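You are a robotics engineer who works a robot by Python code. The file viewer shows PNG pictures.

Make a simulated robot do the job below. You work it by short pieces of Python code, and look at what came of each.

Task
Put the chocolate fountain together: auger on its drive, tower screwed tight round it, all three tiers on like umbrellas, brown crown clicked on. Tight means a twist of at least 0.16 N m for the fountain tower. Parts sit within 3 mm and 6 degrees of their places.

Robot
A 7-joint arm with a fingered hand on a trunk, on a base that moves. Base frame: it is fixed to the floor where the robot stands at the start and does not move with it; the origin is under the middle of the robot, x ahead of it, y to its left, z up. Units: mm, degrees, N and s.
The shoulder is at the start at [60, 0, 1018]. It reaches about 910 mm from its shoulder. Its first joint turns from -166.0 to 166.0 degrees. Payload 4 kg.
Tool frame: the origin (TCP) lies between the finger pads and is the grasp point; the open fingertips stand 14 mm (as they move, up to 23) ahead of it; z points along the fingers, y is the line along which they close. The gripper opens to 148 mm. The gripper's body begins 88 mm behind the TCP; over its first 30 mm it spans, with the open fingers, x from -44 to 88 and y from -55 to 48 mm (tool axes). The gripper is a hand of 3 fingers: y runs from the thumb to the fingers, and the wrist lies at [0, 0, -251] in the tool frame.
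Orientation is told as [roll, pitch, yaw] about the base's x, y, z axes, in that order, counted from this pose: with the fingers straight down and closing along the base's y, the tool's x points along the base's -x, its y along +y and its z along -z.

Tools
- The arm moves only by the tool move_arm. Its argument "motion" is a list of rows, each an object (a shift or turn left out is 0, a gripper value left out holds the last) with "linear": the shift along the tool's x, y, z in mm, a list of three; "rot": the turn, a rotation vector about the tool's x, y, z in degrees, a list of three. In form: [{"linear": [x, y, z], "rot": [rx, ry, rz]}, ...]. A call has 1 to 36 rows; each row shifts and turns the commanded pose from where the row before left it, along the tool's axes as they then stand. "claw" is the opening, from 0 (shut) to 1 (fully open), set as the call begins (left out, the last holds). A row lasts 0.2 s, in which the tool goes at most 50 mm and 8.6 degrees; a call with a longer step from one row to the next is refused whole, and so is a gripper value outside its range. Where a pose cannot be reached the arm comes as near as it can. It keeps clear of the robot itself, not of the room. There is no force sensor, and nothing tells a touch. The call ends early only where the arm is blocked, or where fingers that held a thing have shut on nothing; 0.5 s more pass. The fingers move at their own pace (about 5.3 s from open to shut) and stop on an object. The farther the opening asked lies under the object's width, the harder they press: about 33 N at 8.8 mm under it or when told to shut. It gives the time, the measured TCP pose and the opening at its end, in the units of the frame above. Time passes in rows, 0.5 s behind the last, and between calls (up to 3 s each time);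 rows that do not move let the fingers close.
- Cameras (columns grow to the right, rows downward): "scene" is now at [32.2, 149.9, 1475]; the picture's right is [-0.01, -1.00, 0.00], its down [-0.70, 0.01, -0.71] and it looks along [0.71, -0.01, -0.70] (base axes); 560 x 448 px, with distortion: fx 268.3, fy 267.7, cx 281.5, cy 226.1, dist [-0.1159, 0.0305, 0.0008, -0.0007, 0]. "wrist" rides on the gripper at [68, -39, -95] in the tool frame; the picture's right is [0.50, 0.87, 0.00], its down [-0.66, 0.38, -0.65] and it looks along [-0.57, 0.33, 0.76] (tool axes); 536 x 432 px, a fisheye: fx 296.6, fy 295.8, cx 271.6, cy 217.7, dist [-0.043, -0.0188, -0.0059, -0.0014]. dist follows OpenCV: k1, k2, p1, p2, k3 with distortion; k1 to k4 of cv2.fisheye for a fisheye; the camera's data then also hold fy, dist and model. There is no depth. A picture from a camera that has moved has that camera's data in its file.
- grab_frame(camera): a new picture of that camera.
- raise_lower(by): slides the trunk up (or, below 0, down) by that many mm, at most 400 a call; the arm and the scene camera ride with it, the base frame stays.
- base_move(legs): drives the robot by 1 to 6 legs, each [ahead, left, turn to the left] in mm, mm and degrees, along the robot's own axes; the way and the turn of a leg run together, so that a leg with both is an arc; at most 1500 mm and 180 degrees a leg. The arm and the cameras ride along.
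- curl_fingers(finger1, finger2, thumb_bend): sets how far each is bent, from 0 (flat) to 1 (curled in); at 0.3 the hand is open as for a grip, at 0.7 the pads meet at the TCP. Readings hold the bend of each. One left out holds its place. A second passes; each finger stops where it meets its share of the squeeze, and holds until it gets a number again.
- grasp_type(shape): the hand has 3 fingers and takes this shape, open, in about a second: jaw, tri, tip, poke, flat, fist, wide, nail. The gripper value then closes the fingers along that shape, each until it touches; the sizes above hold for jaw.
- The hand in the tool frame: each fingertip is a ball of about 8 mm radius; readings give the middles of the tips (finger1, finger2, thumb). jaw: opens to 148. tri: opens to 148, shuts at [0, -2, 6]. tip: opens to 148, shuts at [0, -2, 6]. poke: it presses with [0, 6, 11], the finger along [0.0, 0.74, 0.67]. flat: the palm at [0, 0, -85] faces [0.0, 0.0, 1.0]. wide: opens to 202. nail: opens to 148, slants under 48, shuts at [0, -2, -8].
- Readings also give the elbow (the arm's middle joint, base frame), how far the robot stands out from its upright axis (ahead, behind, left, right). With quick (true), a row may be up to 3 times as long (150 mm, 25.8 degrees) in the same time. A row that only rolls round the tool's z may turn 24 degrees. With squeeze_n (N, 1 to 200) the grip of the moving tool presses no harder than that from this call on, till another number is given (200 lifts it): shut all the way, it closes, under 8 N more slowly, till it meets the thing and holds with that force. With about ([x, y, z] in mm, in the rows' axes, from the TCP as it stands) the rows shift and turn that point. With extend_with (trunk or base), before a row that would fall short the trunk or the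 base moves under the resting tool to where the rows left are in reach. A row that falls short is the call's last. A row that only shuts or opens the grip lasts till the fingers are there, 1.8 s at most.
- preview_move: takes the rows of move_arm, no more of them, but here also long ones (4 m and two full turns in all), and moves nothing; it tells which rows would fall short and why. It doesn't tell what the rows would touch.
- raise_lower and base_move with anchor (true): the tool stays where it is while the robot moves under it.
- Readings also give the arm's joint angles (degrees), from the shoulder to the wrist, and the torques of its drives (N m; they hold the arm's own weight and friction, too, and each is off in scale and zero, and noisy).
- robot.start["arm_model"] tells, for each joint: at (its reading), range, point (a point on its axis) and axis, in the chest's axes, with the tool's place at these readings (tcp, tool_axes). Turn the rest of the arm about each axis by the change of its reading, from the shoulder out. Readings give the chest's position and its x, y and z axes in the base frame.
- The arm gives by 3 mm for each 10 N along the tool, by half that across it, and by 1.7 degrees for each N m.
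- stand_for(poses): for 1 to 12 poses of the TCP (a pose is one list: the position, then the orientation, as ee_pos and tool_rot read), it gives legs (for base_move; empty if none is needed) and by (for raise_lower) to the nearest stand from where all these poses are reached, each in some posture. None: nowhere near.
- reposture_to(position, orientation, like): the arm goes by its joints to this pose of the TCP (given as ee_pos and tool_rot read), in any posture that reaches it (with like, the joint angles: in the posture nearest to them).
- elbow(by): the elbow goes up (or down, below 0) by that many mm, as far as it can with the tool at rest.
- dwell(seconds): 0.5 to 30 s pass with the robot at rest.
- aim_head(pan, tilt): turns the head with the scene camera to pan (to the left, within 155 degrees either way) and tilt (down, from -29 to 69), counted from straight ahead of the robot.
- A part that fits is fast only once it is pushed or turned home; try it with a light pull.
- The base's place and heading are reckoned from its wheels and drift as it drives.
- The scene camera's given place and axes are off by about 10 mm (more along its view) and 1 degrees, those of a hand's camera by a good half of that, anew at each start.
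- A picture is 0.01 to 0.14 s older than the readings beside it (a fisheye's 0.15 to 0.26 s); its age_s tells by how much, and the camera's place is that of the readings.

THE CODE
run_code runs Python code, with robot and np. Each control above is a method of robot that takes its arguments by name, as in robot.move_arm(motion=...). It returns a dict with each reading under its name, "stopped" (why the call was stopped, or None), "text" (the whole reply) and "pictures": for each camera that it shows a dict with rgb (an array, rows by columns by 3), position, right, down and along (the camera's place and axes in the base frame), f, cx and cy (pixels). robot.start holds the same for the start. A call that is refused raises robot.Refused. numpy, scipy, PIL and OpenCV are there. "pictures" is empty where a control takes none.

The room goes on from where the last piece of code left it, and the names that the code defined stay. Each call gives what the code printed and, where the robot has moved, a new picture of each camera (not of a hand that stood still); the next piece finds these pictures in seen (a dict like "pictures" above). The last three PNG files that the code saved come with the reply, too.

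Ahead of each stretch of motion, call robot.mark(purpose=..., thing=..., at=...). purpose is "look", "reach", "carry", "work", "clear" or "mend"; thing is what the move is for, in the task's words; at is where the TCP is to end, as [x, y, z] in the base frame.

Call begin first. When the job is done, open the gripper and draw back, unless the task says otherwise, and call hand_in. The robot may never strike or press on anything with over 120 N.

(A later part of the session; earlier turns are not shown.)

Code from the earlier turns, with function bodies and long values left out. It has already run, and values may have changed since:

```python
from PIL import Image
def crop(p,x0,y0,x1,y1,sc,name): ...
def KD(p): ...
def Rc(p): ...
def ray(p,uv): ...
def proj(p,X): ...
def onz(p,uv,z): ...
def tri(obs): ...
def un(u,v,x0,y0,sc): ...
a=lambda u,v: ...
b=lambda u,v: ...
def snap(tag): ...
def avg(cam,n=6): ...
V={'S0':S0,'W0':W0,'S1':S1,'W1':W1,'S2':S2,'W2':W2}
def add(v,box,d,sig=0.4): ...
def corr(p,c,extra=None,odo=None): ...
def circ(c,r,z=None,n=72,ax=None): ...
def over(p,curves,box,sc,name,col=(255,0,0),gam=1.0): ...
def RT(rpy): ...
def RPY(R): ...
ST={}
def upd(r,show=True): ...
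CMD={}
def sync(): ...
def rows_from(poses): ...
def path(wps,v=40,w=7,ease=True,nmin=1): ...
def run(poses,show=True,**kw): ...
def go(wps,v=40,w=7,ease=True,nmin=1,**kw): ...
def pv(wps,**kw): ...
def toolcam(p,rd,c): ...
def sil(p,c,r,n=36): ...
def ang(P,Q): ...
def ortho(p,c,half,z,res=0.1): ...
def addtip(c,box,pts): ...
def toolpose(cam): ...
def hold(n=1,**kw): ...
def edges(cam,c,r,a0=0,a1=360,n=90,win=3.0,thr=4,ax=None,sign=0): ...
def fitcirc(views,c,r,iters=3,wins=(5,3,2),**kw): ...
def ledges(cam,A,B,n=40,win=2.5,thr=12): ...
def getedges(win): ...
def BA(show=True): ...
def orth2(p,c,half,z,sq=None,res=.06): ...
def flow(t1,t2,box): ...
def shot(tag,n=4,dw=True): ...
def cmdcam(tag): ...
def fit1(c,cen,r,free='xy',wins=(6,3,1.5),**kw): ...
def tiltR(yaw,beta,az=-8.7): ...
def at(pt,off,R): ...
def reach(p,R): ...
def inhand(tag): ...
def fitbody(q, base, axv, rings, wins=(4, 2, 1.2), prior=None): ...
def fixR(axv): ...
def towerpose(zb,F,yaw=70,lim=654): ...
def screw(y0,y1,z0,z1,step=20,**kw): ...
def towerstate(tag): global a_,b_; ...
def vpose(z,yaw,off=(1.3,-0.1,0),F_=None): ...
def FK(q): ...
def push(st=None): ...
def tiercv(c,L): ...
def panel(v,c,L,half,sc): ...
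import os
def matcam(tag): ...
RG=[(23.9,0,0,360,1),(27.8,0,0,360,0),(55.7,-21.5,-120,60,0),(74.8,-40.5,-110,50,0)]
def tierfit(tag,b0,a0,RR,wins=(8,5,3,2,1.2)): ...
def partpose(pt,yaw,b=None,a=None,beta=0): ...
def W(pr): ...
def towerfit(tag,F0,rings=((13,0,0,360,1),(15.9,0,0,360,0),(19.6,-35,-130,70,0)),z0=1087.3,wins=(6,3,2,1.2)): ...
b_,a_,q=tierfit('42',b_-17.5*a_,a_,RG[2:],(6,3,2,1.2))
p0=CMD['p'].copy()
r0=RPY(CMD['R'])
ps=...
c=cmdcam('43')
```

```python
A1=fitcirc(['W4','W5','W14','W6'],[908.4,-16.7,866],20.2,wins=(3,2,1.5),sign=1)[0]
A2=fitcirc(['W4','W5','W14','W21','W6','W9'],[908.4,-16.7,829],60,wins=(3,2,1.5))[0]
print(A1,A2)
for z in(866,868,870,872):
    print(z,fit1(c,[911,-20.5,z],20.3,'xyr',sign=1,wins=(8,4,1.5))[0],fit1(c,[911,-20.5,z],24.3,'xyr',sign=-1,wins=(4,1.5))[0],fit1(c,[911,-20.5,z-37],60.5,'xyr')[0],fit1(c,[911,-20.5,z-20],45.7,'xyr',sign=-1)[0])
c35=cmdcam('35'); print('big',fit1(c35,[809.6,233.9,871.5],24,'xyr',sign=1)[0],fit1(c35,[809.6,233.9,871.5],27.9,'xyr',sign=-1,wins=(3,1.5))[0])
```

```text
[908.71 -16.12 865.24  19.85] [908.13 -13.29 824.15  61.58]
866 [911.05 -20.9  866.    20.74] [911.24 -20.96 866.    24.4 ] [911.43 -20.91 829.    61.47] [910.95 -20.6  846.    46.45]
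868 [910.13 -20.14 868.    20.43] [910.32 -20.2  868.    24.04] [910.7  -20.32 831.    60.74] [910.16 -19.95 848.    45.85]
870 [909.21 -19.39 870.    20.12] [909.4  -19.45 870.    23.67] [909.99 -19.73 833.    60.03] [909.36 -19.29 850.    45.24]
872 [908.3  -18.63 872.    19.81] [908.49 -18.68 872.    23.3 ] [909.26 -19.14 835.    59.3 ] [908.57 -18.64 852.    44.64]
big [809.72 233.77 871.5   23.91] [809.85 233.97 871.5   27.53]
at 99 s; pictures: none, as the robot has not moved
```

```python
go([at([909.8,-19.8,863.6],[0.5,2,5.2],RT([0,0,-70]))],v=15,claw=0.40,show=False)
print(ST['ee_pos'],ST['joint torques'])
hold(2,claw=0,squeeze_n=15,show=False)
shot('44',6)
RM=[(20.3,0,0,360,1),(23.9,0,0,360,0),(45.6,-20,-120,60,0),(60.5,-37,-110,50,0)]
def cc(t):
    t=np.array(t)[:,:2]; x=np.linalg.solve(2*(t[1:]-t[0]),(t[1:]**2).sum(1)-(t[0]**2).sum()); return x,np.linalg.norm(t[0]-x)
print(cc(ST['fingertips']))
b_,a_,q=tierfit('44',[*cc(ST['fingertips'])[0],0.5],[0,0],RM)
over(q,[circ(b_+a_*h,r,n=60,ax=a_) for r,h,*_ in RM],(140,10,430,300),3,'a.png')
```

```text
[908.2, -20.6, 867.2] [-0.34, -13.93, -1.76, -5.56, 0.0, -0.01, 0.01]
t 102.8 stop None p [909.7, -22.9, 868.7] rot [0.2, 0.1, -70.2] w 43.4 
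  tips [[27.8, 16.3, 6.8], [-22.7, 11.6, 5.3], [0.0, -29.2, 5.3]] 
  q [-28.9, 68.8, -23.4, 53.6, 25.1, 61.5, -12.3] tau [-0.98, -12.43, -1.06, -5.33, 0.19, 0.09, 0.03] chest [260.0, -223.2, 1154.4]
(array([ 3.88, -0.33]), np.float64(29.132236016333742))
  res [(-0.15, 0.16), (-0.01, 0.14), (0.14, 0.14), (-0.09, 0.1)]
44 in hand [ 3.2  -0.44  1.92] [ 0.9  -0.45] world [906.58 -18.1  866.88] tilt [-0.85  0.69]
at 103 s; pictures: scene, wrist, a.png
```

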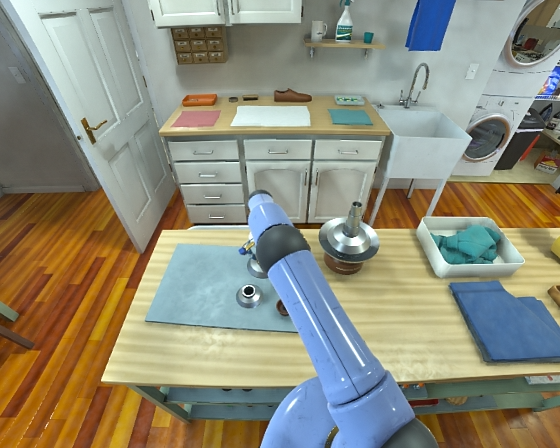

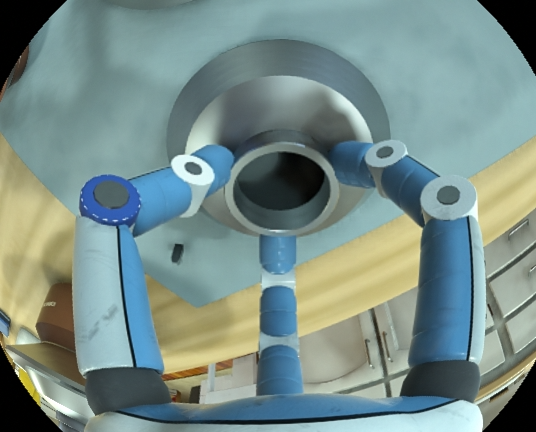

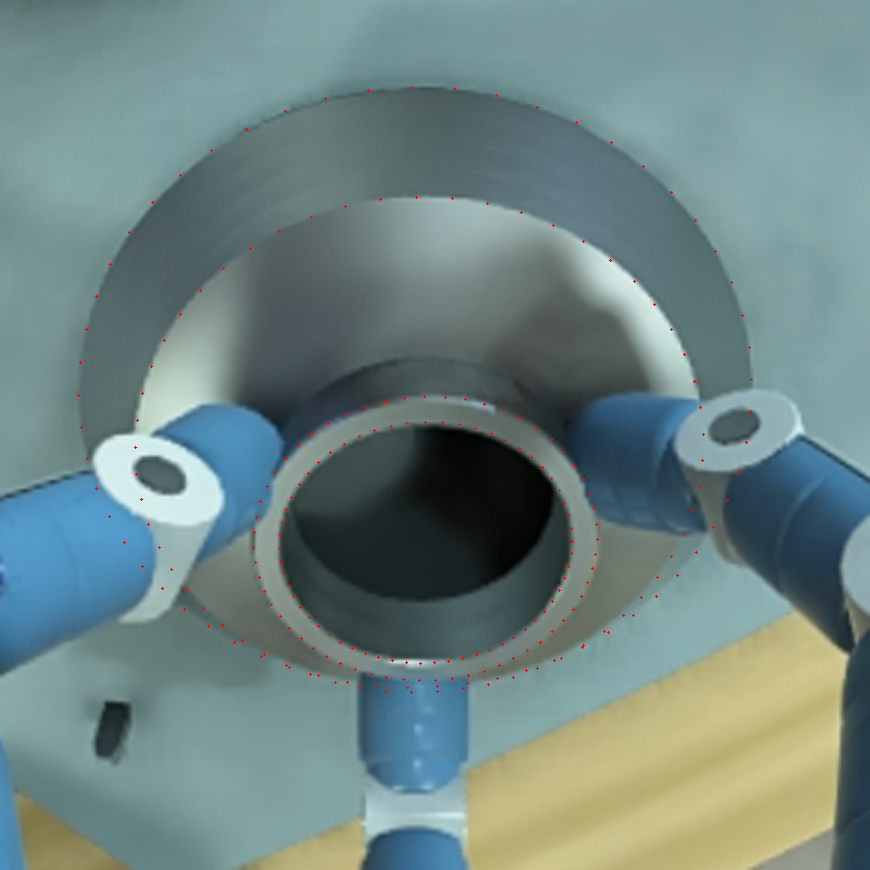

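```python
robot.mark(purpose='carry',thing='middle tier',at=[931,-319,1027])
a_=np.array([0.005,-0.003,-1.]);a_/=np.linalg.norm(a_)
F=np.array([931.3,-315.5]); p0=CMD['p']+CMD['R']@b_
ps=path([W(partpose(p0+[0,-5,45],-71)),W(partpose([905,-180,1135],-88,beta=1.5)),W(partpose([*F,1136],-98,beta=2.5))],v=40)
ps+=[partpose([*F,z],-98,beta=be) for z,be in((1127,1.6),(1118,.6),(1111,0))]
print([round(reach(*q)) for q in ps])
run(ps,show=False); shot('45',6)
b_,a_,q=tierfit('45',b_,a_,RM,(4,2,1.2))
c=cmdcam('45')
x,e,n=fit1(c,[*F,1087.3],15.9,'xy',a0=225,a1=360,wins=(8,4,1.5),sign=1);print(x,e,n)
over(c,[circ(x[:3],r,n=50) for r in(13,15.9)],(200,110,380,270),5,'a.png')
```

```text
[621, 620, 618, 617, 618, 619, 622, 625, 626, 625, 631, 640, 648, 652, 652, 653, 654]
t 107.2 stop None p [931.1, -319.7, 1112.5] rot [-0.1, 0.1, -98.2] w 43.0 
  tips [[27.8, 16.3, 6.8], [-21.1, 12.8, 6.2], [-0.2, -28.8, 4.4]] 
  q [0.3, 56.7, -30.6, 33.8, 25.4, 93.3, -8.7] tau [-0.21, -13.61, -1.68, -6.66, -0.01, 0.01, 0.07] chest [260.3, -223.1, 1154.2]
  res [(-0.08, 0.22), (-0.08, 0.15), (0.17, 0.17), (-0.08, 0.12)]
45 in hand [ 3.37 -0.32  1.87] [0.61 0.19] world [ 931.45 -315.35 1111.05] tilt [0.41 0.27]
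[ 930.64 -315.97 1087.3    15.9 ] 0.11 90
at 107 s; pictures: scene, wrist, a.png
```

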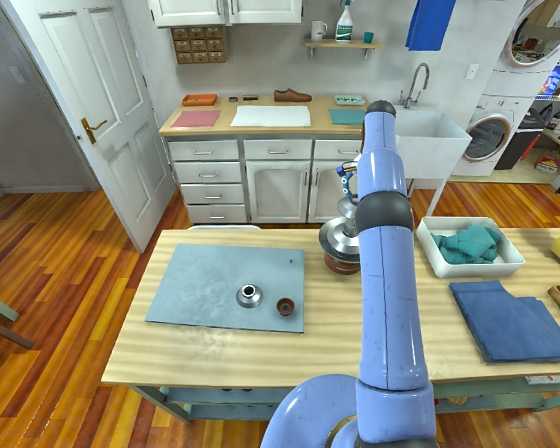

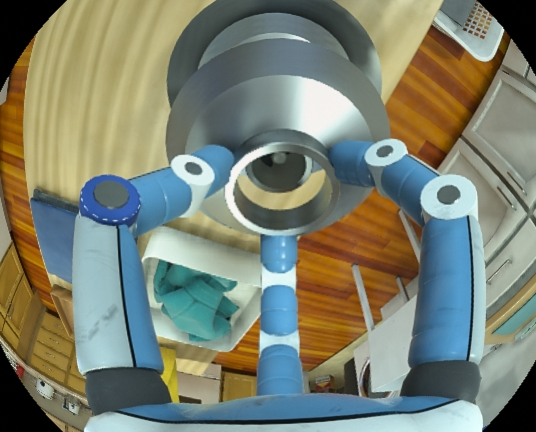

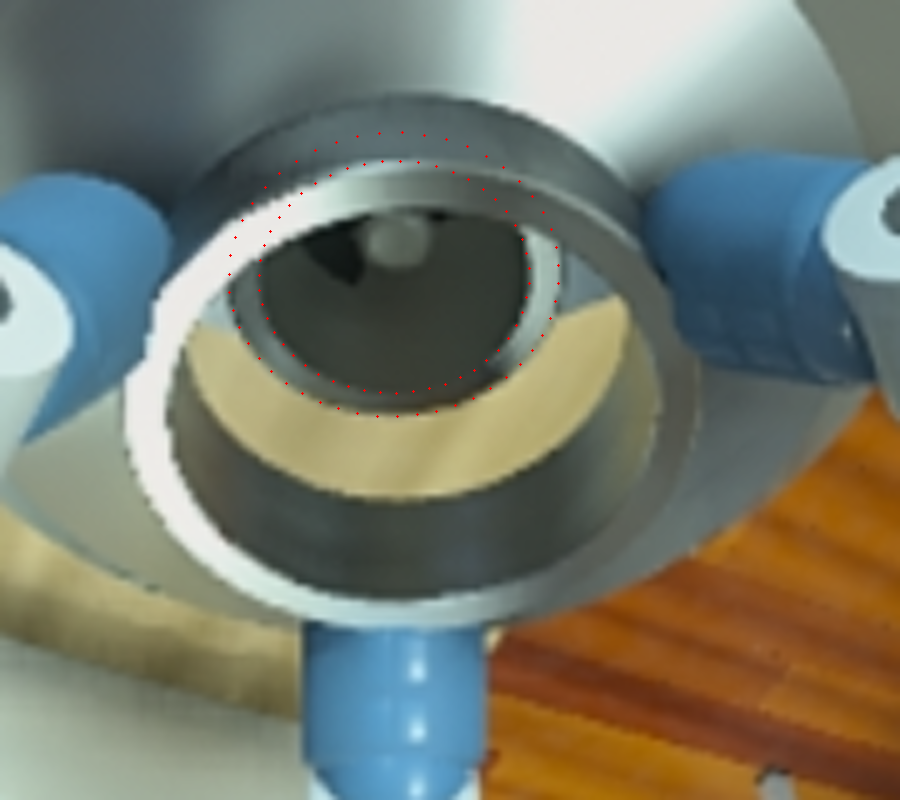

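```python
F=np.array([930.3,-316.7])
run([partpose([*F,z],-98) for z in(1104,1092,1080,1074)],show=False); shot('46',6)
b_,a_,q=tierfit('46',b_,a_,RM,(3,2,1.2))
x,c=towerfit('46',F,rings=((13.1,0,0,360,1),(15.9,0,0,360,0)))
pp,R=toolpose(c); print('sleeve bottom',pp+R@(b_-18*a_))
over(c,[circ(x+[0,0,z],r,n=50) for r,z in((13,0),(15.9,0))]+[circ(pp+R@(b_+a_*h),r,n=60,ax=R@a_) for r,h,*_ in RM],(200,110,380,270),5,'a.png')
```

```text
t 108.8 stop None p [929.5, -321.4, 1076.5] rot [0.0, 0.6, -98.2] w 42.5 
  tips [[27.9, 14.7, 6.0], [-21.2, 11.9, 5.5], [0.0, -30.2, 5.5]] 
  q [-1.2, 55.9, -30.1, 42.6, 25.2, 86.1, -10.6] tau [-0.11, -13.49, -1.98, -6.78, 0.02, 0.03, 0.05] chest [260.3, -223.1, 1154.2]
  res [(-0.06, 0.17), (-0.07, 0.2), (0.14, 0.14), (-0.06, 0.13)]
46 in hand [ 3.76 -0.57  1.29] [ 1.23 -0.09] world [ 930.09 -316.28 1074.59] tilt [-0.2   0.65]
tower top [ 930.47 -316.19 1087.31] [(0.03, 0.06, 60), (-0.04, 0.13, 47)]
sleeve bottom [ 930.15 -316.49 1056.59]
at 109 s; pictures: scene, wrist, a.png
```

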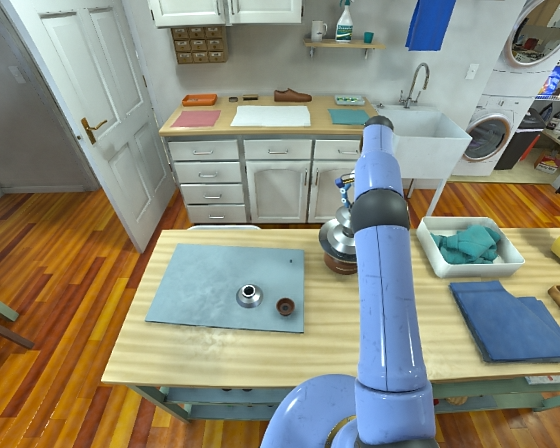

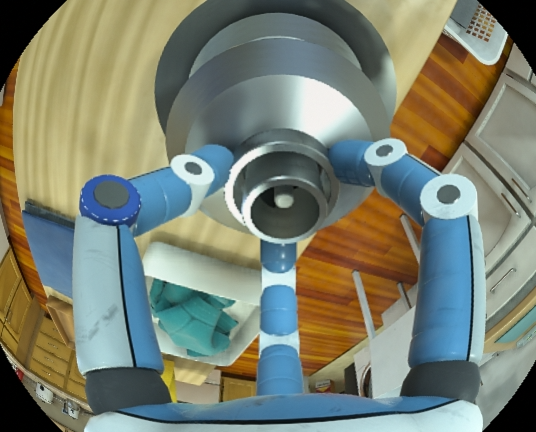

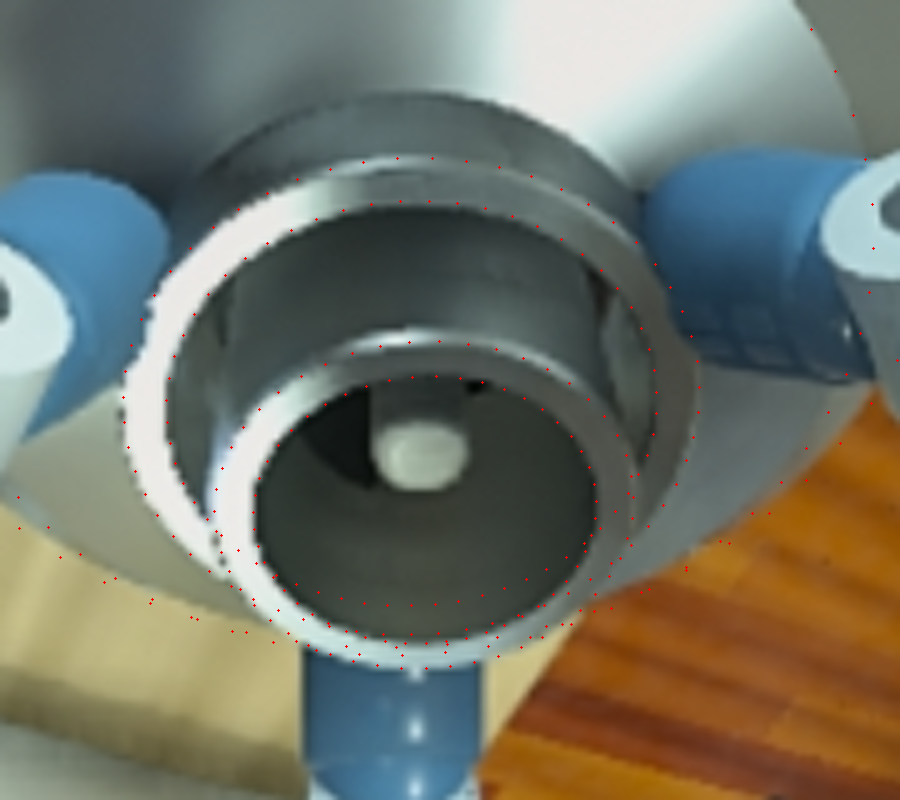

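```python
p0=CMD['p']+[0.2,0.1,0]; t0=np.array(ST['joint torques'])
def dn(zs,drift=(-.012,-.015)): return run([(p0+[drift[0]*z,drift[1]*z,-z],CMD['R']) for z in zs],show=False)
def load(): 
    d=np.array(ST['joint torques'])-t0; return round(d[1]/.6,1),round(d[3]/.3,1)
dn((2.5,5,8,11,13)); print(ST['ee_pos'],load(),push())
if load()[0]<2.5:
    dn((21,32,41,46,48.5)); print(ST['ee_pos'],load(),push())
shot('47',6); print(load(),push())
b_,a_,q=tierfit('47',b_,a_,RM,(3,2,1.2))
x,c=towerfit('47',F)
```

```text
[931.4, -321.0, 1064.0] (np.float64(0.0), np.float64(0.7)) (array([0.14, 0.28]), np.float64(0.004431746494115962))
[930.4, -320.6, 1027.2] (np.float64(-0.1), np.float64(-0.7)) (array([-0.04,  0.36]), np.float64(-0.006054458542744491))
t 111.9 stop None p [930.2, -320.7, 1027.5] rot [0.0, 0.6, -98.2] w 42.9 
  tips [[28.2, 14.8, 4.2], [-21.3, 11.6, 5.9], [0.1, -31.0, 5.1]] 
  q [-2.3, 57.1, -29.2, 49.1, 25.3, 78.8, -11.8] tau [-0.07, -13.71, -2.29, -6.97, 0.02, 0.06, 0.05] chest [260.3, -223.1, 1154.2]
(np.float64(-0.4), np.float64(-0.6)) (array([-0.12,  0.35]), np.float64(-0.006300364373047582))
  res [(-0.05, 0.13), (-0.06, 0.1), (0.08, 0.11), (-0.04, 0.09)]
47 in hand [ 3.47 -0.49  1.23] [1.26 0.22] world [ 929.76 -317.2  1026.14] tilt [0.12 0.64]
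tower top [ 929.05 -316.68 1086.98] [(0.07, 0.08, 60), (-0.09, 0.11, 43), (-0.01, 0.06, 51)]
at 112 s; pictures: scene, wrist
```

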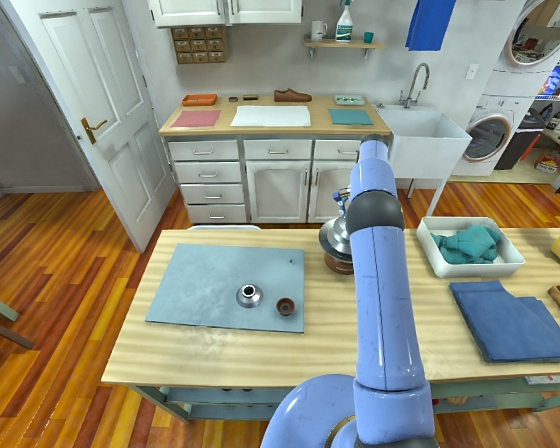

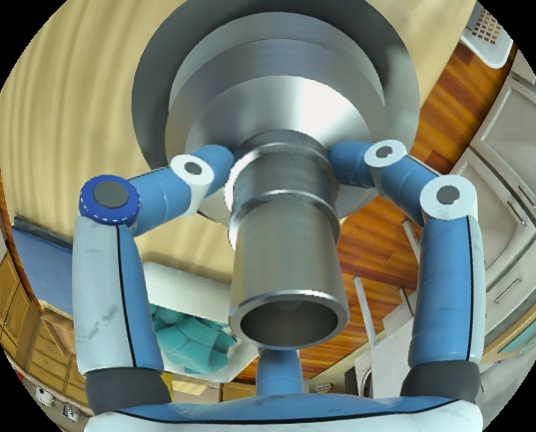

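```python
dn((51,53)); print(ST['ee_pos'],load(),push())
robot.mark(purpose='clear',thing='middle tier',at=[920,-295,1120])
hold(1,claw=0.42,show=False); shot('48',6)
b_,a_,q=tierfit('48',b_,a_,RM,(4,2,1.2))
x,c=towerfit('48',F)
over(q,[circ(b_+a_*h,r,n=60,ax=a_) for r,h,*_ in RM],(110,0,450,360),3,'a.png')
```

```text
[930.8, -322.0, 1026.5] (np.float64(5.9), np.float64(11.7)) (array([-0.56,  0.63]), np.float64(-0.04818665027465282))
t 115.5 stop None p [930.5, -322.2, 1024.1] rot [0.2, 0.7, -98.2] w 57.8 
  tips [[32.7, 18.3, 5.4], [-31.8, 18.1, 6.3], [0.0, -36.7, 5.9]] 
  q [-2.3, 57.0, -29.0, 50.0, 25.4, 77.8, -12.1] tau [-0.12, -11.31, -1.89, -5.15, -0.21, 0.06, 0.07] chest [259.8, -222.1, 1154.2]
  res [(-0.02, 0.09), (-0.03, 0.12), (0.1, 0.11), (-0.04, 0.06)]
48 in hand [ 4.29 -1.08 -1.82] [ 3.68 -0.19] world [ 929.21 -316.41 1024.7 ] tilt [0.04 3.09]
tower top [ 929.24 -316.25 1086.06] [(0.03, 0.05, 59), (-0.17, 0.18, 50), (0.02, 0.04, 44)]
at 116 s; pictures: scene, wrist, a.png
```

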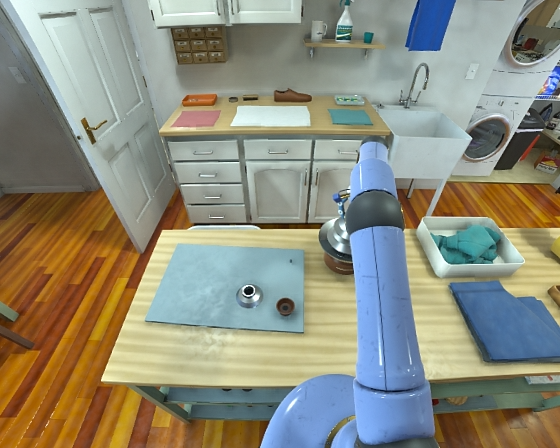

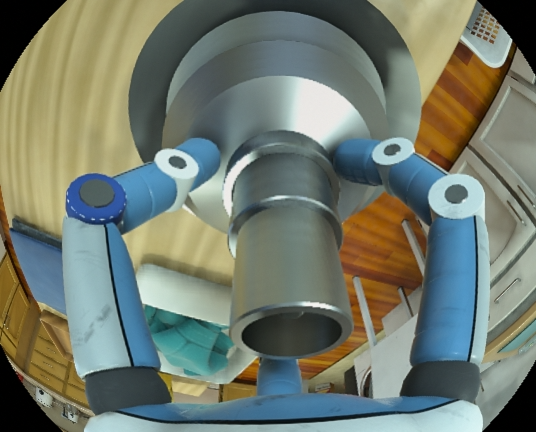

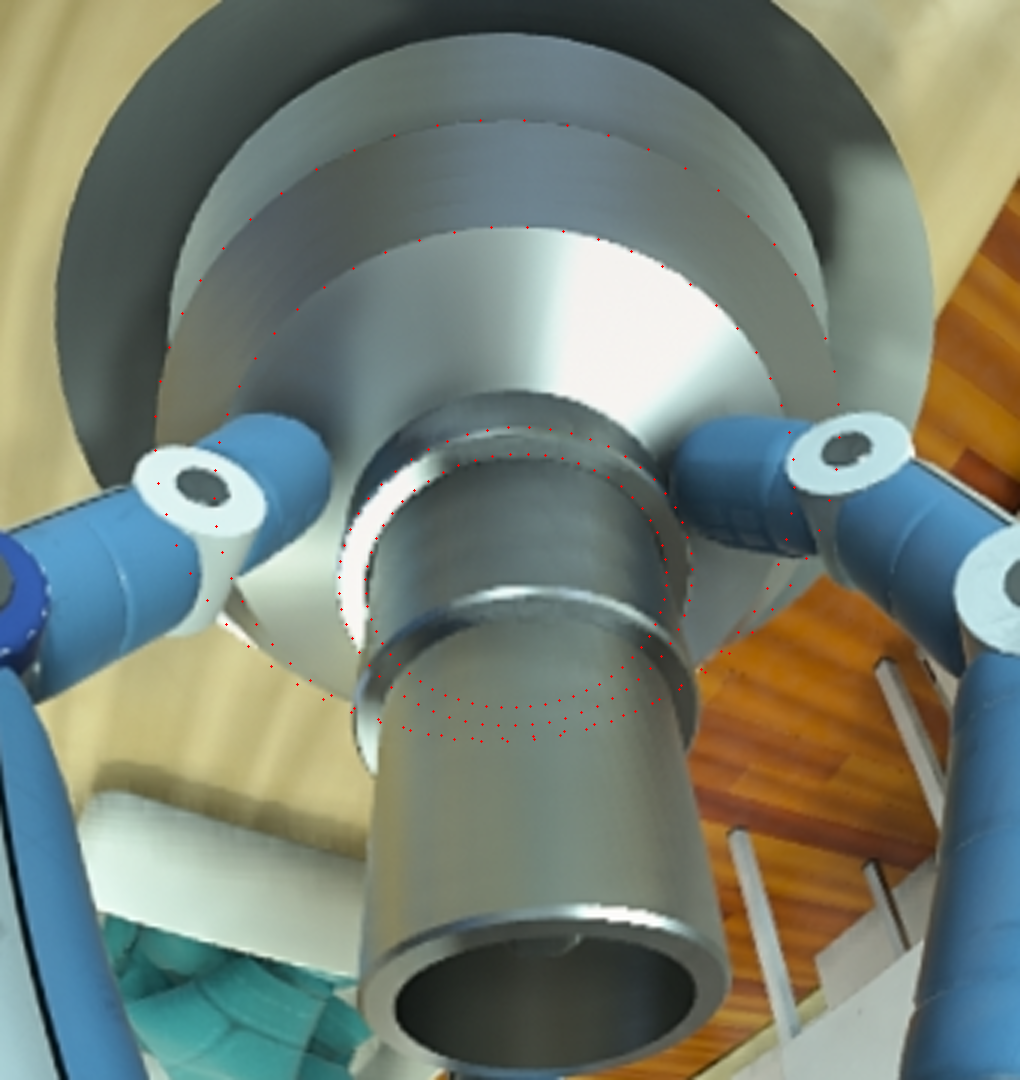

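```python
r0=RPY(CMD['R'])
go([([929.5,-317.5,1060],r0),([928,-315,1106],[0,0,-95])],v=40,claw=0.42,show=False)
shot('49',6)
b_,a_,q=tierfit('49',b_+[-4,2,83],np.array([0,0,-1.]),RM[2:],(6,4,2,1.2))
bb,aa,q=tierfit('49',b_+[0,0,43],np.array([0,0,-1.]),RG[3:],(4,2,1.2))
x,c=towerfit('49',F)
over(q,[circ(b_+a_*h,r,n=60,ax=a_) for r,h,*_ in RM]+[circ(bb+aa*h,r,n=60,ax=aa) for r,h,*_ in RG[3:]],(150,0,410,220),4,'a.png')
```

```text
t 117.4 stop None p [930.2, -315.4, 1104.1] rot [0.3, 0.1, -95.4] w 61.3 
  tips [[33.7, 20.8, 5.3], [-34.4, 18.9, 5.3], [-0.4, -39.3, 6.7]] 
  q [-0.7, 54.9, -28.7, 38.7, 23.3, 89.9, -11.4] tau [-0.2, -12.93, -1.57, -6.57, 0.02, 0.02, 0.05] chest [260.8, -222.2, 1154.4]
  res [(0.01, 0.07), (-0.0, 0.08)]
49 in hand [-1.52  0.62 79.44] [ 2.02 -0.84] world [ 928.65 -316.57 1026.56] tilt [-0.79  2.08]
  res [(0.0, 0.05)]
49 in hand [ -1.09   1.26 124.03] [ 0.61 -0.08] world [ 929.42 -316.19  981.97] tilt [-0.15  0.61]
tower top [ 929.6  -317.77 1087.45] [(0.2, 0.2, 58), (0.05, 0.09, 57), (-0.19, 0.19, 57)]
at 117 s; pictures: scene, wrist, a.png
```

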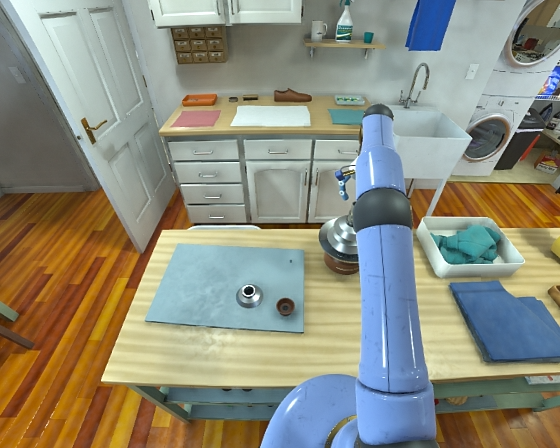

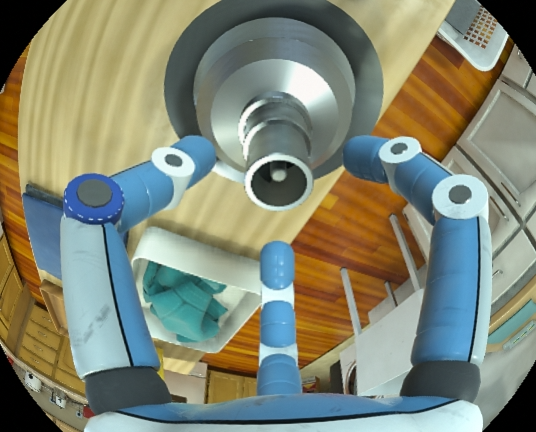

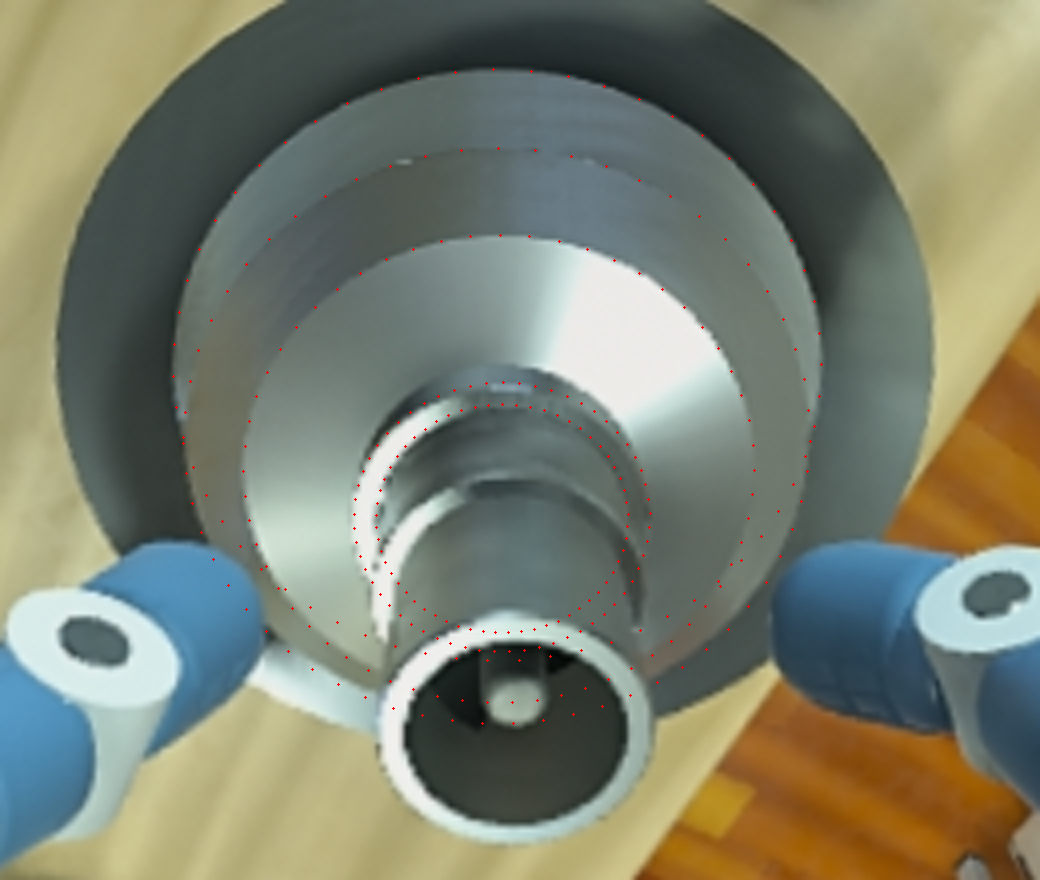

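```python
robot.mark(purpose='reach',thing='small tier',at=[779,24,863])
go([([912,-260,1114],[0,0,-90]),([820,-60,1000],[0,0,-72]),([779,24,896],[0,0,-65])],v=48,show=False)
shot('50',6); c=cmdcam('50')
print(fitcirc(['W4','W5','W6'],[778,25.4,860],16.6,wins=(3,2,1.5),sign=1)[0])
for z in(860,862,864):
    print(z,fit1(c,[779,24,z],16.6,'xyr',sign=1,wins=(9,4,1.5)),fit1(c,[779,24,z],20.2,'xyr',sign=-1,wins=(9,4,1.5)),fit1(c,[779,24,z-32],45.5,'xyr',wins=(9,4,1.5)))
over(c,tiercv([779,24,862],[(16.6,0),(20.2,0),(20.2,-12),(45.5,-32)]),(160,40,390,250),4,'a.png')
```

```text
t 120.8 stop None p [779.8, 24.5, 893.6] rot [0.3, 0.0, -65.3] w 61.8 
  tips [[33.7, 20.8, 5.3], [-34.4, 18.9, 5.3], [-0.4, -39.3, 6.7]] 
  q [-42.6, 49.3, -21.1, 89.5, 22.7, 45.2, -12.6] tau [-0.1, -11.68, -1.9, -5.54, 0.0, 0.05, 0.06] chest [260.7, -222.1, 1154.4]
[777.81  24.17 862.39  16.48]
860 (array([779.64,  22.16, 860.  ,  17.54]), 0.1, 90) (array([779.68,  22.25, 860.  ,  21.23]), 0.13, 87) (array([778.41,  22.99, 828.  ,  45.48]), 0.12, 53)
862 (array([778.69,  22.78, 862.  ,  17.28]), 0.1, 90) (array([778.72,  22.87, 862.  ,  20.91]), 0.12, 87) (array([778.75,  22.76, 830.  ,  45.86]), 0.13, 78)
864 (array([777.72,  23.4 , 864.  ,  17.01]), 0.08, 90) (array([777.75,  23.5 , 864.  ,  20.59]), 0.12, 88) (array([777.96,  23.26, 832.  ,  45.29]), 0.13, 78)
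at 121 s; pictures: scene, wrist, a.png
```

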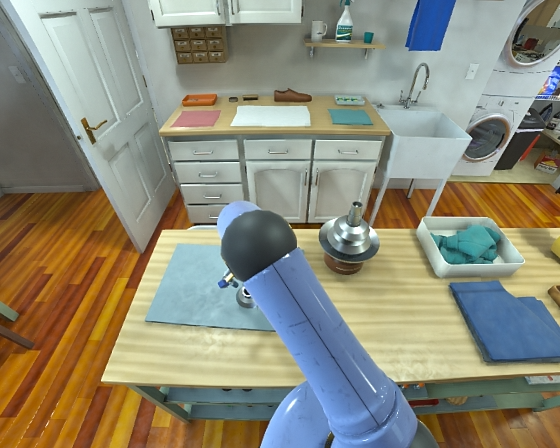

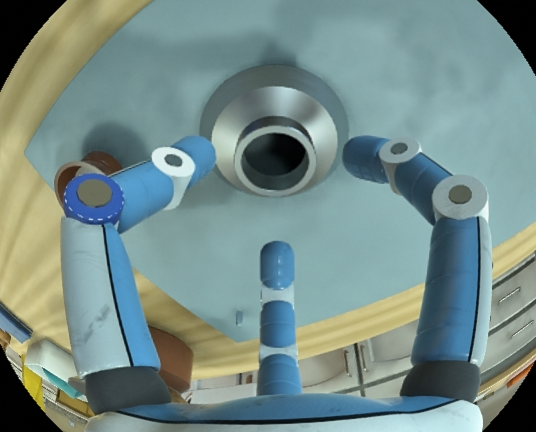

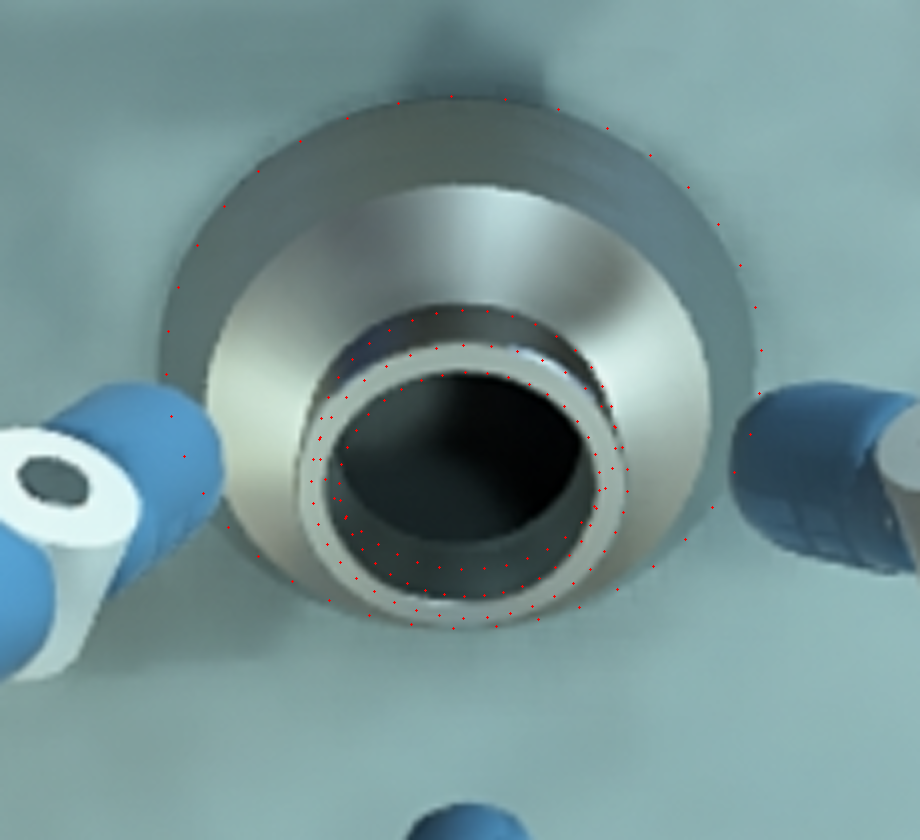

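```python
print(fit1(c,[777,23.9,865.7-17.5],34,'zr',sign=-1),fit1(c,[777,23.9,865.7-33],45,'zr'))
k1=fit1(c,[777,23.9,865.7-17.5],34,'zr',sign=-1)[0];k2=fit1(c,[777,23.9,865.7-33],45,'zr')[0]
RS=[(16.75,0,0,360,1),(20.3,0,0,360,0),(k1[3],k1[2]-865.7,-120,60,0),(k2[3],k2[2]-865.7,-110,50,0)]
go([at([777.0,23.9,861.4],[1.5,0.5,5.2],RT([0,0,-65]))],v=15,claw=0.35,show=False)
print(ST['ee_pos'],ST['joint torques'])
hold(2,claw=0,squeeze_n=15,show=False)
shot('51',6)
print(cc(ST['fingertips']))
b_,a_,q=tierfit('51',[*cc(ST['fingertips'])[0],1],[0,0],RS)
over(q,[circ(b_+a_*h,r,n=60,ax=a_) for r,h,*_ in RS],(160,40,410,280),4,'a.png')
```

```text
(array([777.  ,  23.9 , 847.02,  34.97]), 0.07, 59) (array([777.  ,  23.9 , 834.55,  44.58]), 0.14, 79)
[778.5, 21.5, 865.0] [-0.53, -11.85, -1.92, -4.75, -0.01, -0.02, 0.04]
t 123.9 stop None p [778.6, 21.8, 864.8] rot [0.3, 0.0, -65.2] w 37.4 
  tips [[22.9, 14.5, 4.7], [-21.9, 12.9, 5.1], [0.7, -25.4, 6.0]] 
  q [-41.6, 52.1, -19.6, 90.0, 23.5, 41.8, -13.4] tau [-0.23, -11.69, -1.93, -5.06, -0.02, 0.0, 0.05] chest [260.7, -222.0, 1154.4]
(array([0.97, 0.58]), np.float64(25.97782801978344))
  res [(0.02, 0.1), (0.01, 0.09), (-0.08, 0.08), (0.05, 0.19)]
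51 in hand [0.33 0.66 0.85] [ 0.08 -0.18] world [777.64  22.91 865.75] tilt [-0.32 -0.  ]
at 124 s; pictures: scene, wrist, a.png
```

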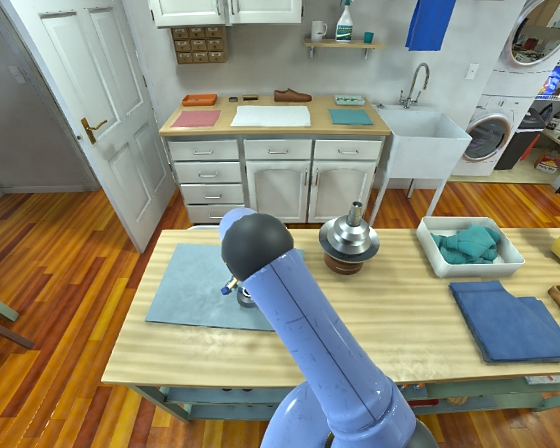

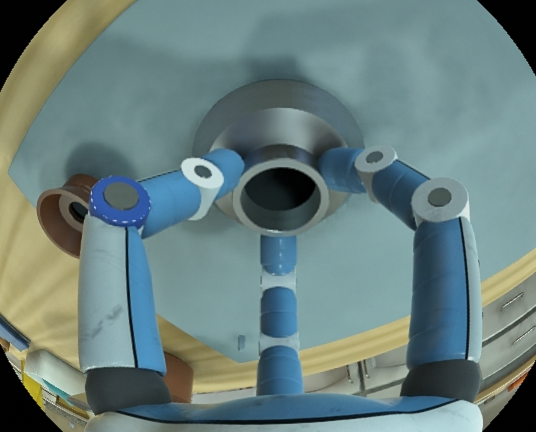

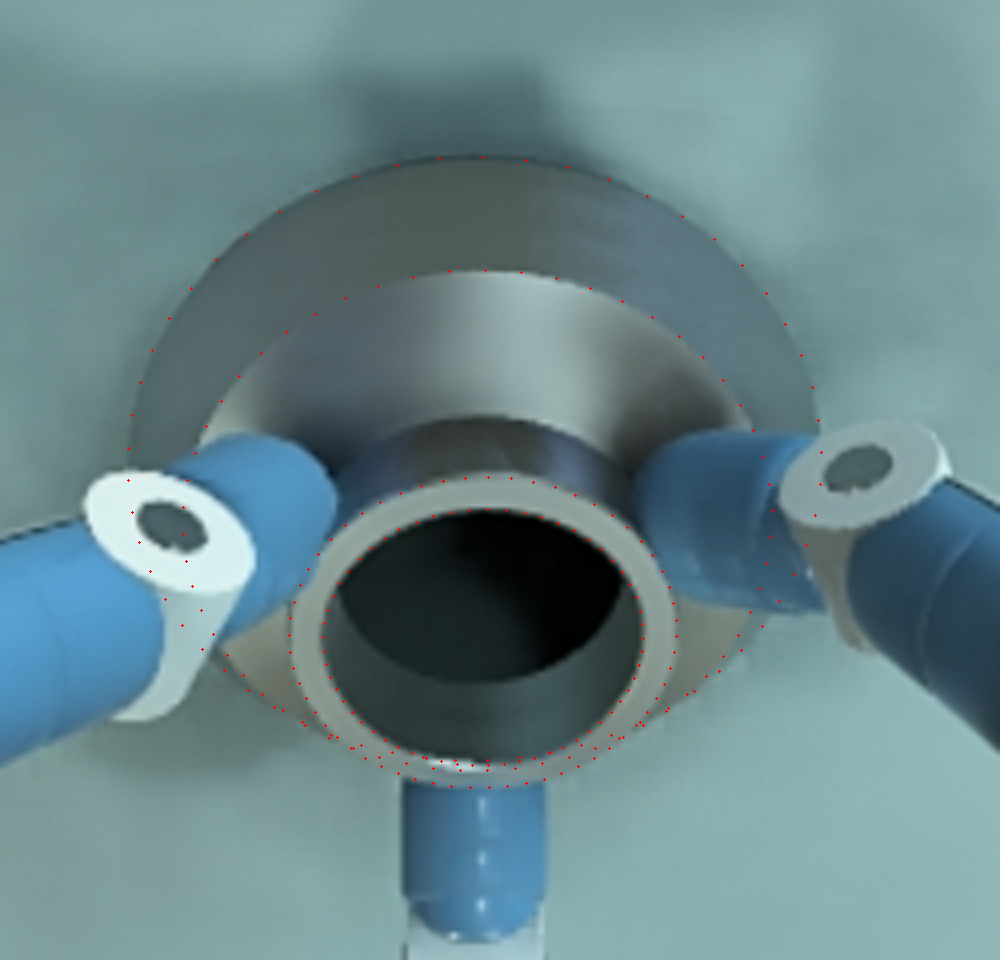

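```python
robot.mark(purpose='carry',thing='small tier',at=[930,-317,1068])
F=np.array([930.3,-316.5]); p0=CMD['p']+CMD['R']@b_
ps=path([W(partpose(p0+[4,-8,45],-67)),W(partpose([880,-195,1128],-88,beta=1.5)),W(partpose([*F,1133],-98,beta=2.3))],v=42)
ps+=[partpose([*F,z],-98,beta=be) for z,be in((1124,1.3),(1115,.3),(1109,0))]
print([round(reach(*q)) for q in ps])
run(ps,show=False); shot('52',8)
b_,a_,q=tierfit('52',b_,a_,RS,(4,2,1.2))
c=cmdcam('52')
x,e,n=fit1(c,[*F,1087.3],15.9,'xy',a0=235,a1=350,wins=(8,4,1.5),sign=1);print(x,e,n)
print(fit1(c,x[:3],13.1,'xy',a0=215,a1=370,wins=(3,1.5),sign=1),fit1(c,[*F,934.5],105.6,'xyz',wins=(4,2,1.5)))
over(c,[circ(x[:3],r,n=50) for r in(13,15.9)],(215,125,345,250),7,'a.png')
```

```text
[518, 518, 519, 523, 529, 537, 548, 560, 574, 589, 602, 617, 632, 643, 649, 650, 651, 651]
t 128.5 stop None p [930.0, -316.6, 1109.1] rot [-0.3, 0.1, -98.3] w 37.5 
  tips [[23.8, 13.8, 6.2], [-21.9, 12.9, 5.1], [0.7, -25.4, 6.0]] 
  q [-0.3, 56.3, -30.1, 35.3, 24.6, 92.4, -8.4] tau [-0.16, -13.55, -1.49, -6.73, -0.02, 0.0, 0.04] chest [260.8, -222.2, 1154.1]
  res [(0.01, 0.07), (0.01, 0.09), (0.01, 0.07), (-0.07, 0.18)]
52 in hand [0.31 0.66 0.81] [ 0.37 -0.25] world [ 930.3  -316.52 1109.04] tilt [-0.04  0.29]
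[ 930.31 -317.58 1087.3    15.9 ] 0.11 90
(array([ 930.28, -317.73, 1087.3 ,   13.1 ]), 0.11, 37) (array([ 930.92, -317.07,  935.1 ,  105.6 ]), 0.11, 51)
at 129 s; pictures: scene, wrist, a.png
```

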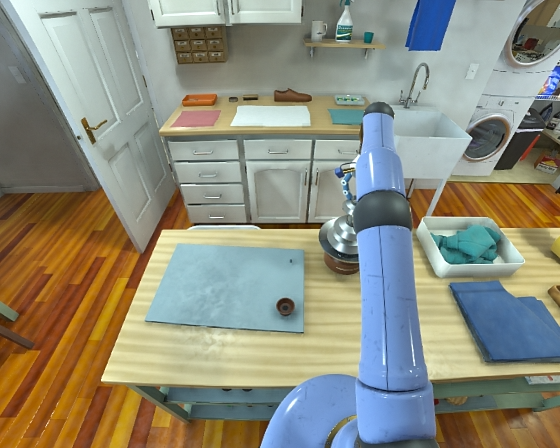

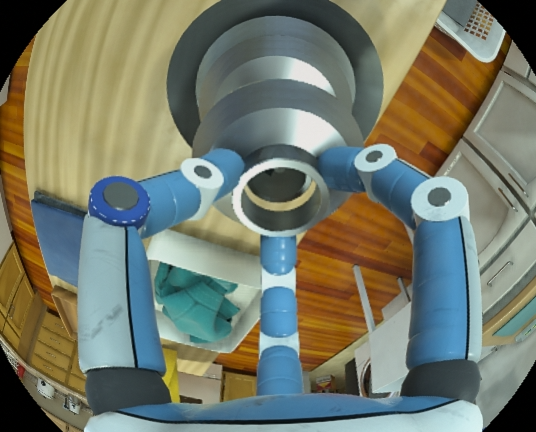

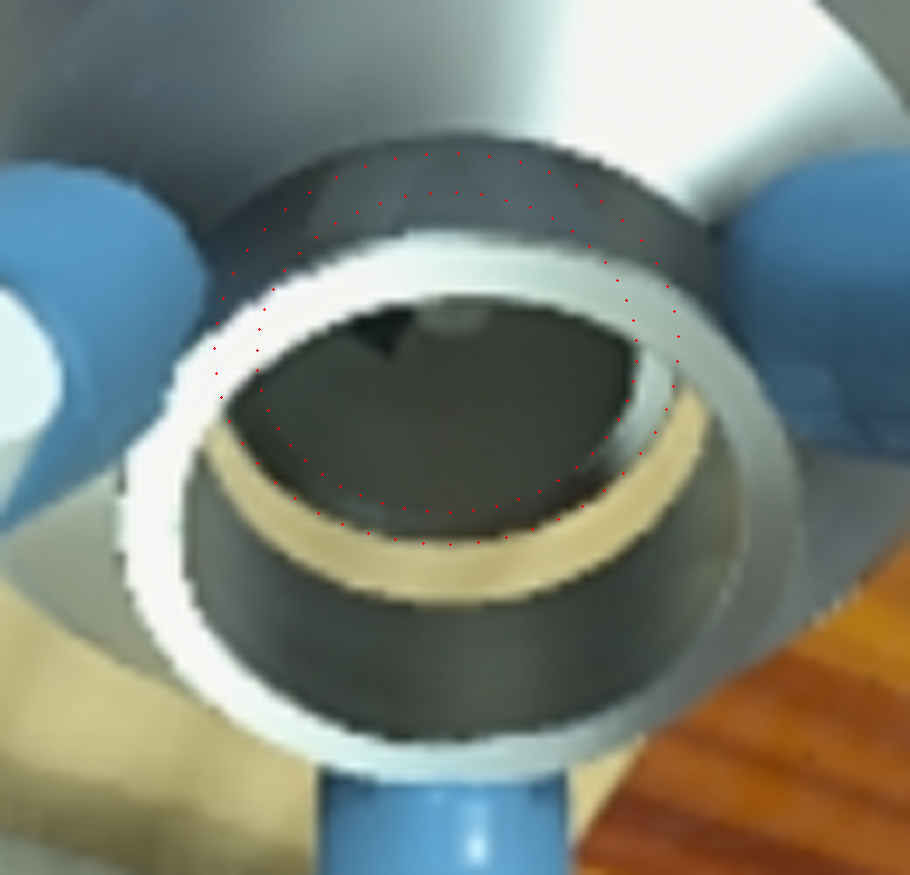

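```python
p0=CMD['p']+[-0.1,-0.65,0]; t0=np.array(ST['joint torques'])
dn((2.5,5,8,11,14)); print(ST['ee_pos'],load(),push())
if load()[0]<2.5:
    dn((22,31,37,40,41)); print(ST['ee_pos'],load(),push())
shot('53',6); print(load(),push())
b_,a_,q=tierfit('53',b_,a_,RS,(3,2,1.2))
x,c=towerfit('53',F,rings=((13.1,0,0,360,1),(15.9,0,0,360,0)))
```

```text
[929.4, -316.7, 1093.7] (np.float64(0.2), np.float64(1.3)) (array([-0.23, -0.21]), np.float64(0.013805670434502402))
[929.6, -318.3, 1069.0] (np.float64(3.1), np.float64(5.4)) (array([-0.32, -1.29]), np.float64(-0.02711147395375931))
t 131.8 stop None p [929.6, -318.3, 1069.0] rot [-0.2, 0.2, -98.3] w 37.9 
  tips [[24.3, 12.5, 5.1], [-21.2, 14.2, 6.0], [-0.2, -25.6, 4.4]] 
  q [-2.8, 56.2, -32.5, 43.9, 26.7, 85.3, -10.9] tau [1.22, -11.8, -2.45, -5.03, -0.49, 0.04, 0.02] chest [261.1, -221.9, 1152.7]
(np.float64(2.9), np.float64(5.7)) (array([-0.71, -1.57]), np.float64(-0.03747063655347726))
  res [(0.06, 0.09), (-0.07, 0.14), (-0.02, 0.08), (0.01, 0.18)]
53 in hand [ 0.71  0.26 -0.32] [ 0.28 -0.52] world [ 929.37 -317.34 1069.17] tilt [-0.31  0.24]
tower top [ 929.85 -317.4  1086.74] [(-0.0, 0.05, 60), (-0.01, 0.1, 50)]
at 132 s; pictures: scene, wrist
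```

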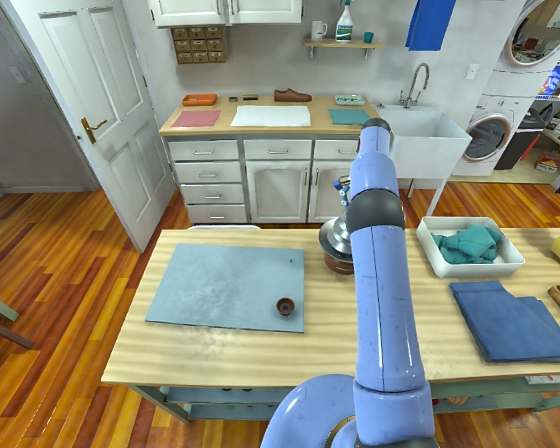

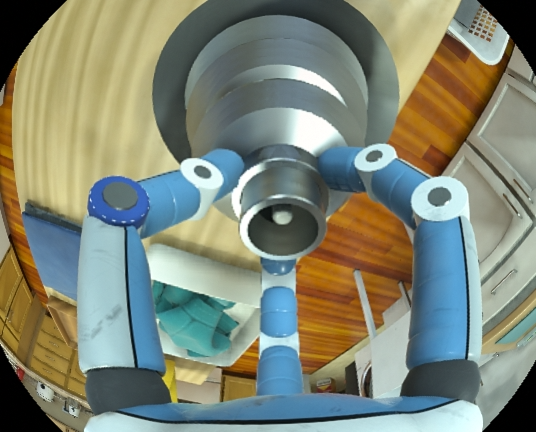

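```python
robot.mark(purpose='clear',thing='small tier',at=[925,-305,1112])
run([(CMD['p']+[0,0,1.5],CMD['R'])]*2,claw=0.46,show=False)
robot.mark(purpose='reach',thing='crown',at=[725,-92,842])
go([([928,-315,1102],[0,0,-96]),([912,-290,1119],[0,0,-94]),([770,-140,1010],[0,0,-80]),([724.5,-92,888],[0,0,-73])],v=48,show=False)
shot('54',8); c=cmdcam('54')
print(fitcirc(['W5','W6','W7','W9','W21'],[725,-91,855.4],26,wins=(3,2,1.5))[:2])
print(fitcirc(['W5','W6','W21'],[725,-91,841],7.5,wins=(2,1.5),sign=1)[:2])
CR=[(26,30),(24,30),(15.5,16),(7.5,16),(19.3,16),(19.3,0)]
over(c,tiercv([724.5,-92,828.3],CR),(200,80,360,220),6,'a.png',gam=.7)
Image.fromarray(np.hstack([panel('W5',np.array([725,-91,855.3]),[(r,z-30) for r,z in CR],28,10),panel('W21',np.array([725,-91,855.3]),[(r,z-30) for r,z in CR],20,14)])).save('b.png'); os.remove('t.png')
crop(V['W51'],20,160,120,270,8,'c.png')
```

```text
t 136.4 stop None p [725.9, -92.9, 886.1] rot [-0.1, 0.2, -73.3] w 68.3 
  tips [[35.6, 20.8, 5.5], [-35.5, 21.6, 5.6], [0.0, -42.8, 5.9]] 
  q [-35.5, 39.5, -22.0, 112.9, 26.6, 32.7, -21.3] tau [-0.19, -9.51, -1.59, -3.96, -0.05, 0.01, 0.04] chest [261.3, -223.3, 1153.8]
(array([723.64, -92.02, 855.76,  27.07]), np.float64(0.4637596519595881))
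(array([724.02, -89.63, 840.27,   8.9 ]), np.float64(0.22804192253903643))
at 136 s; pictures: scene, wrist, a.png, b.png, c.png
```

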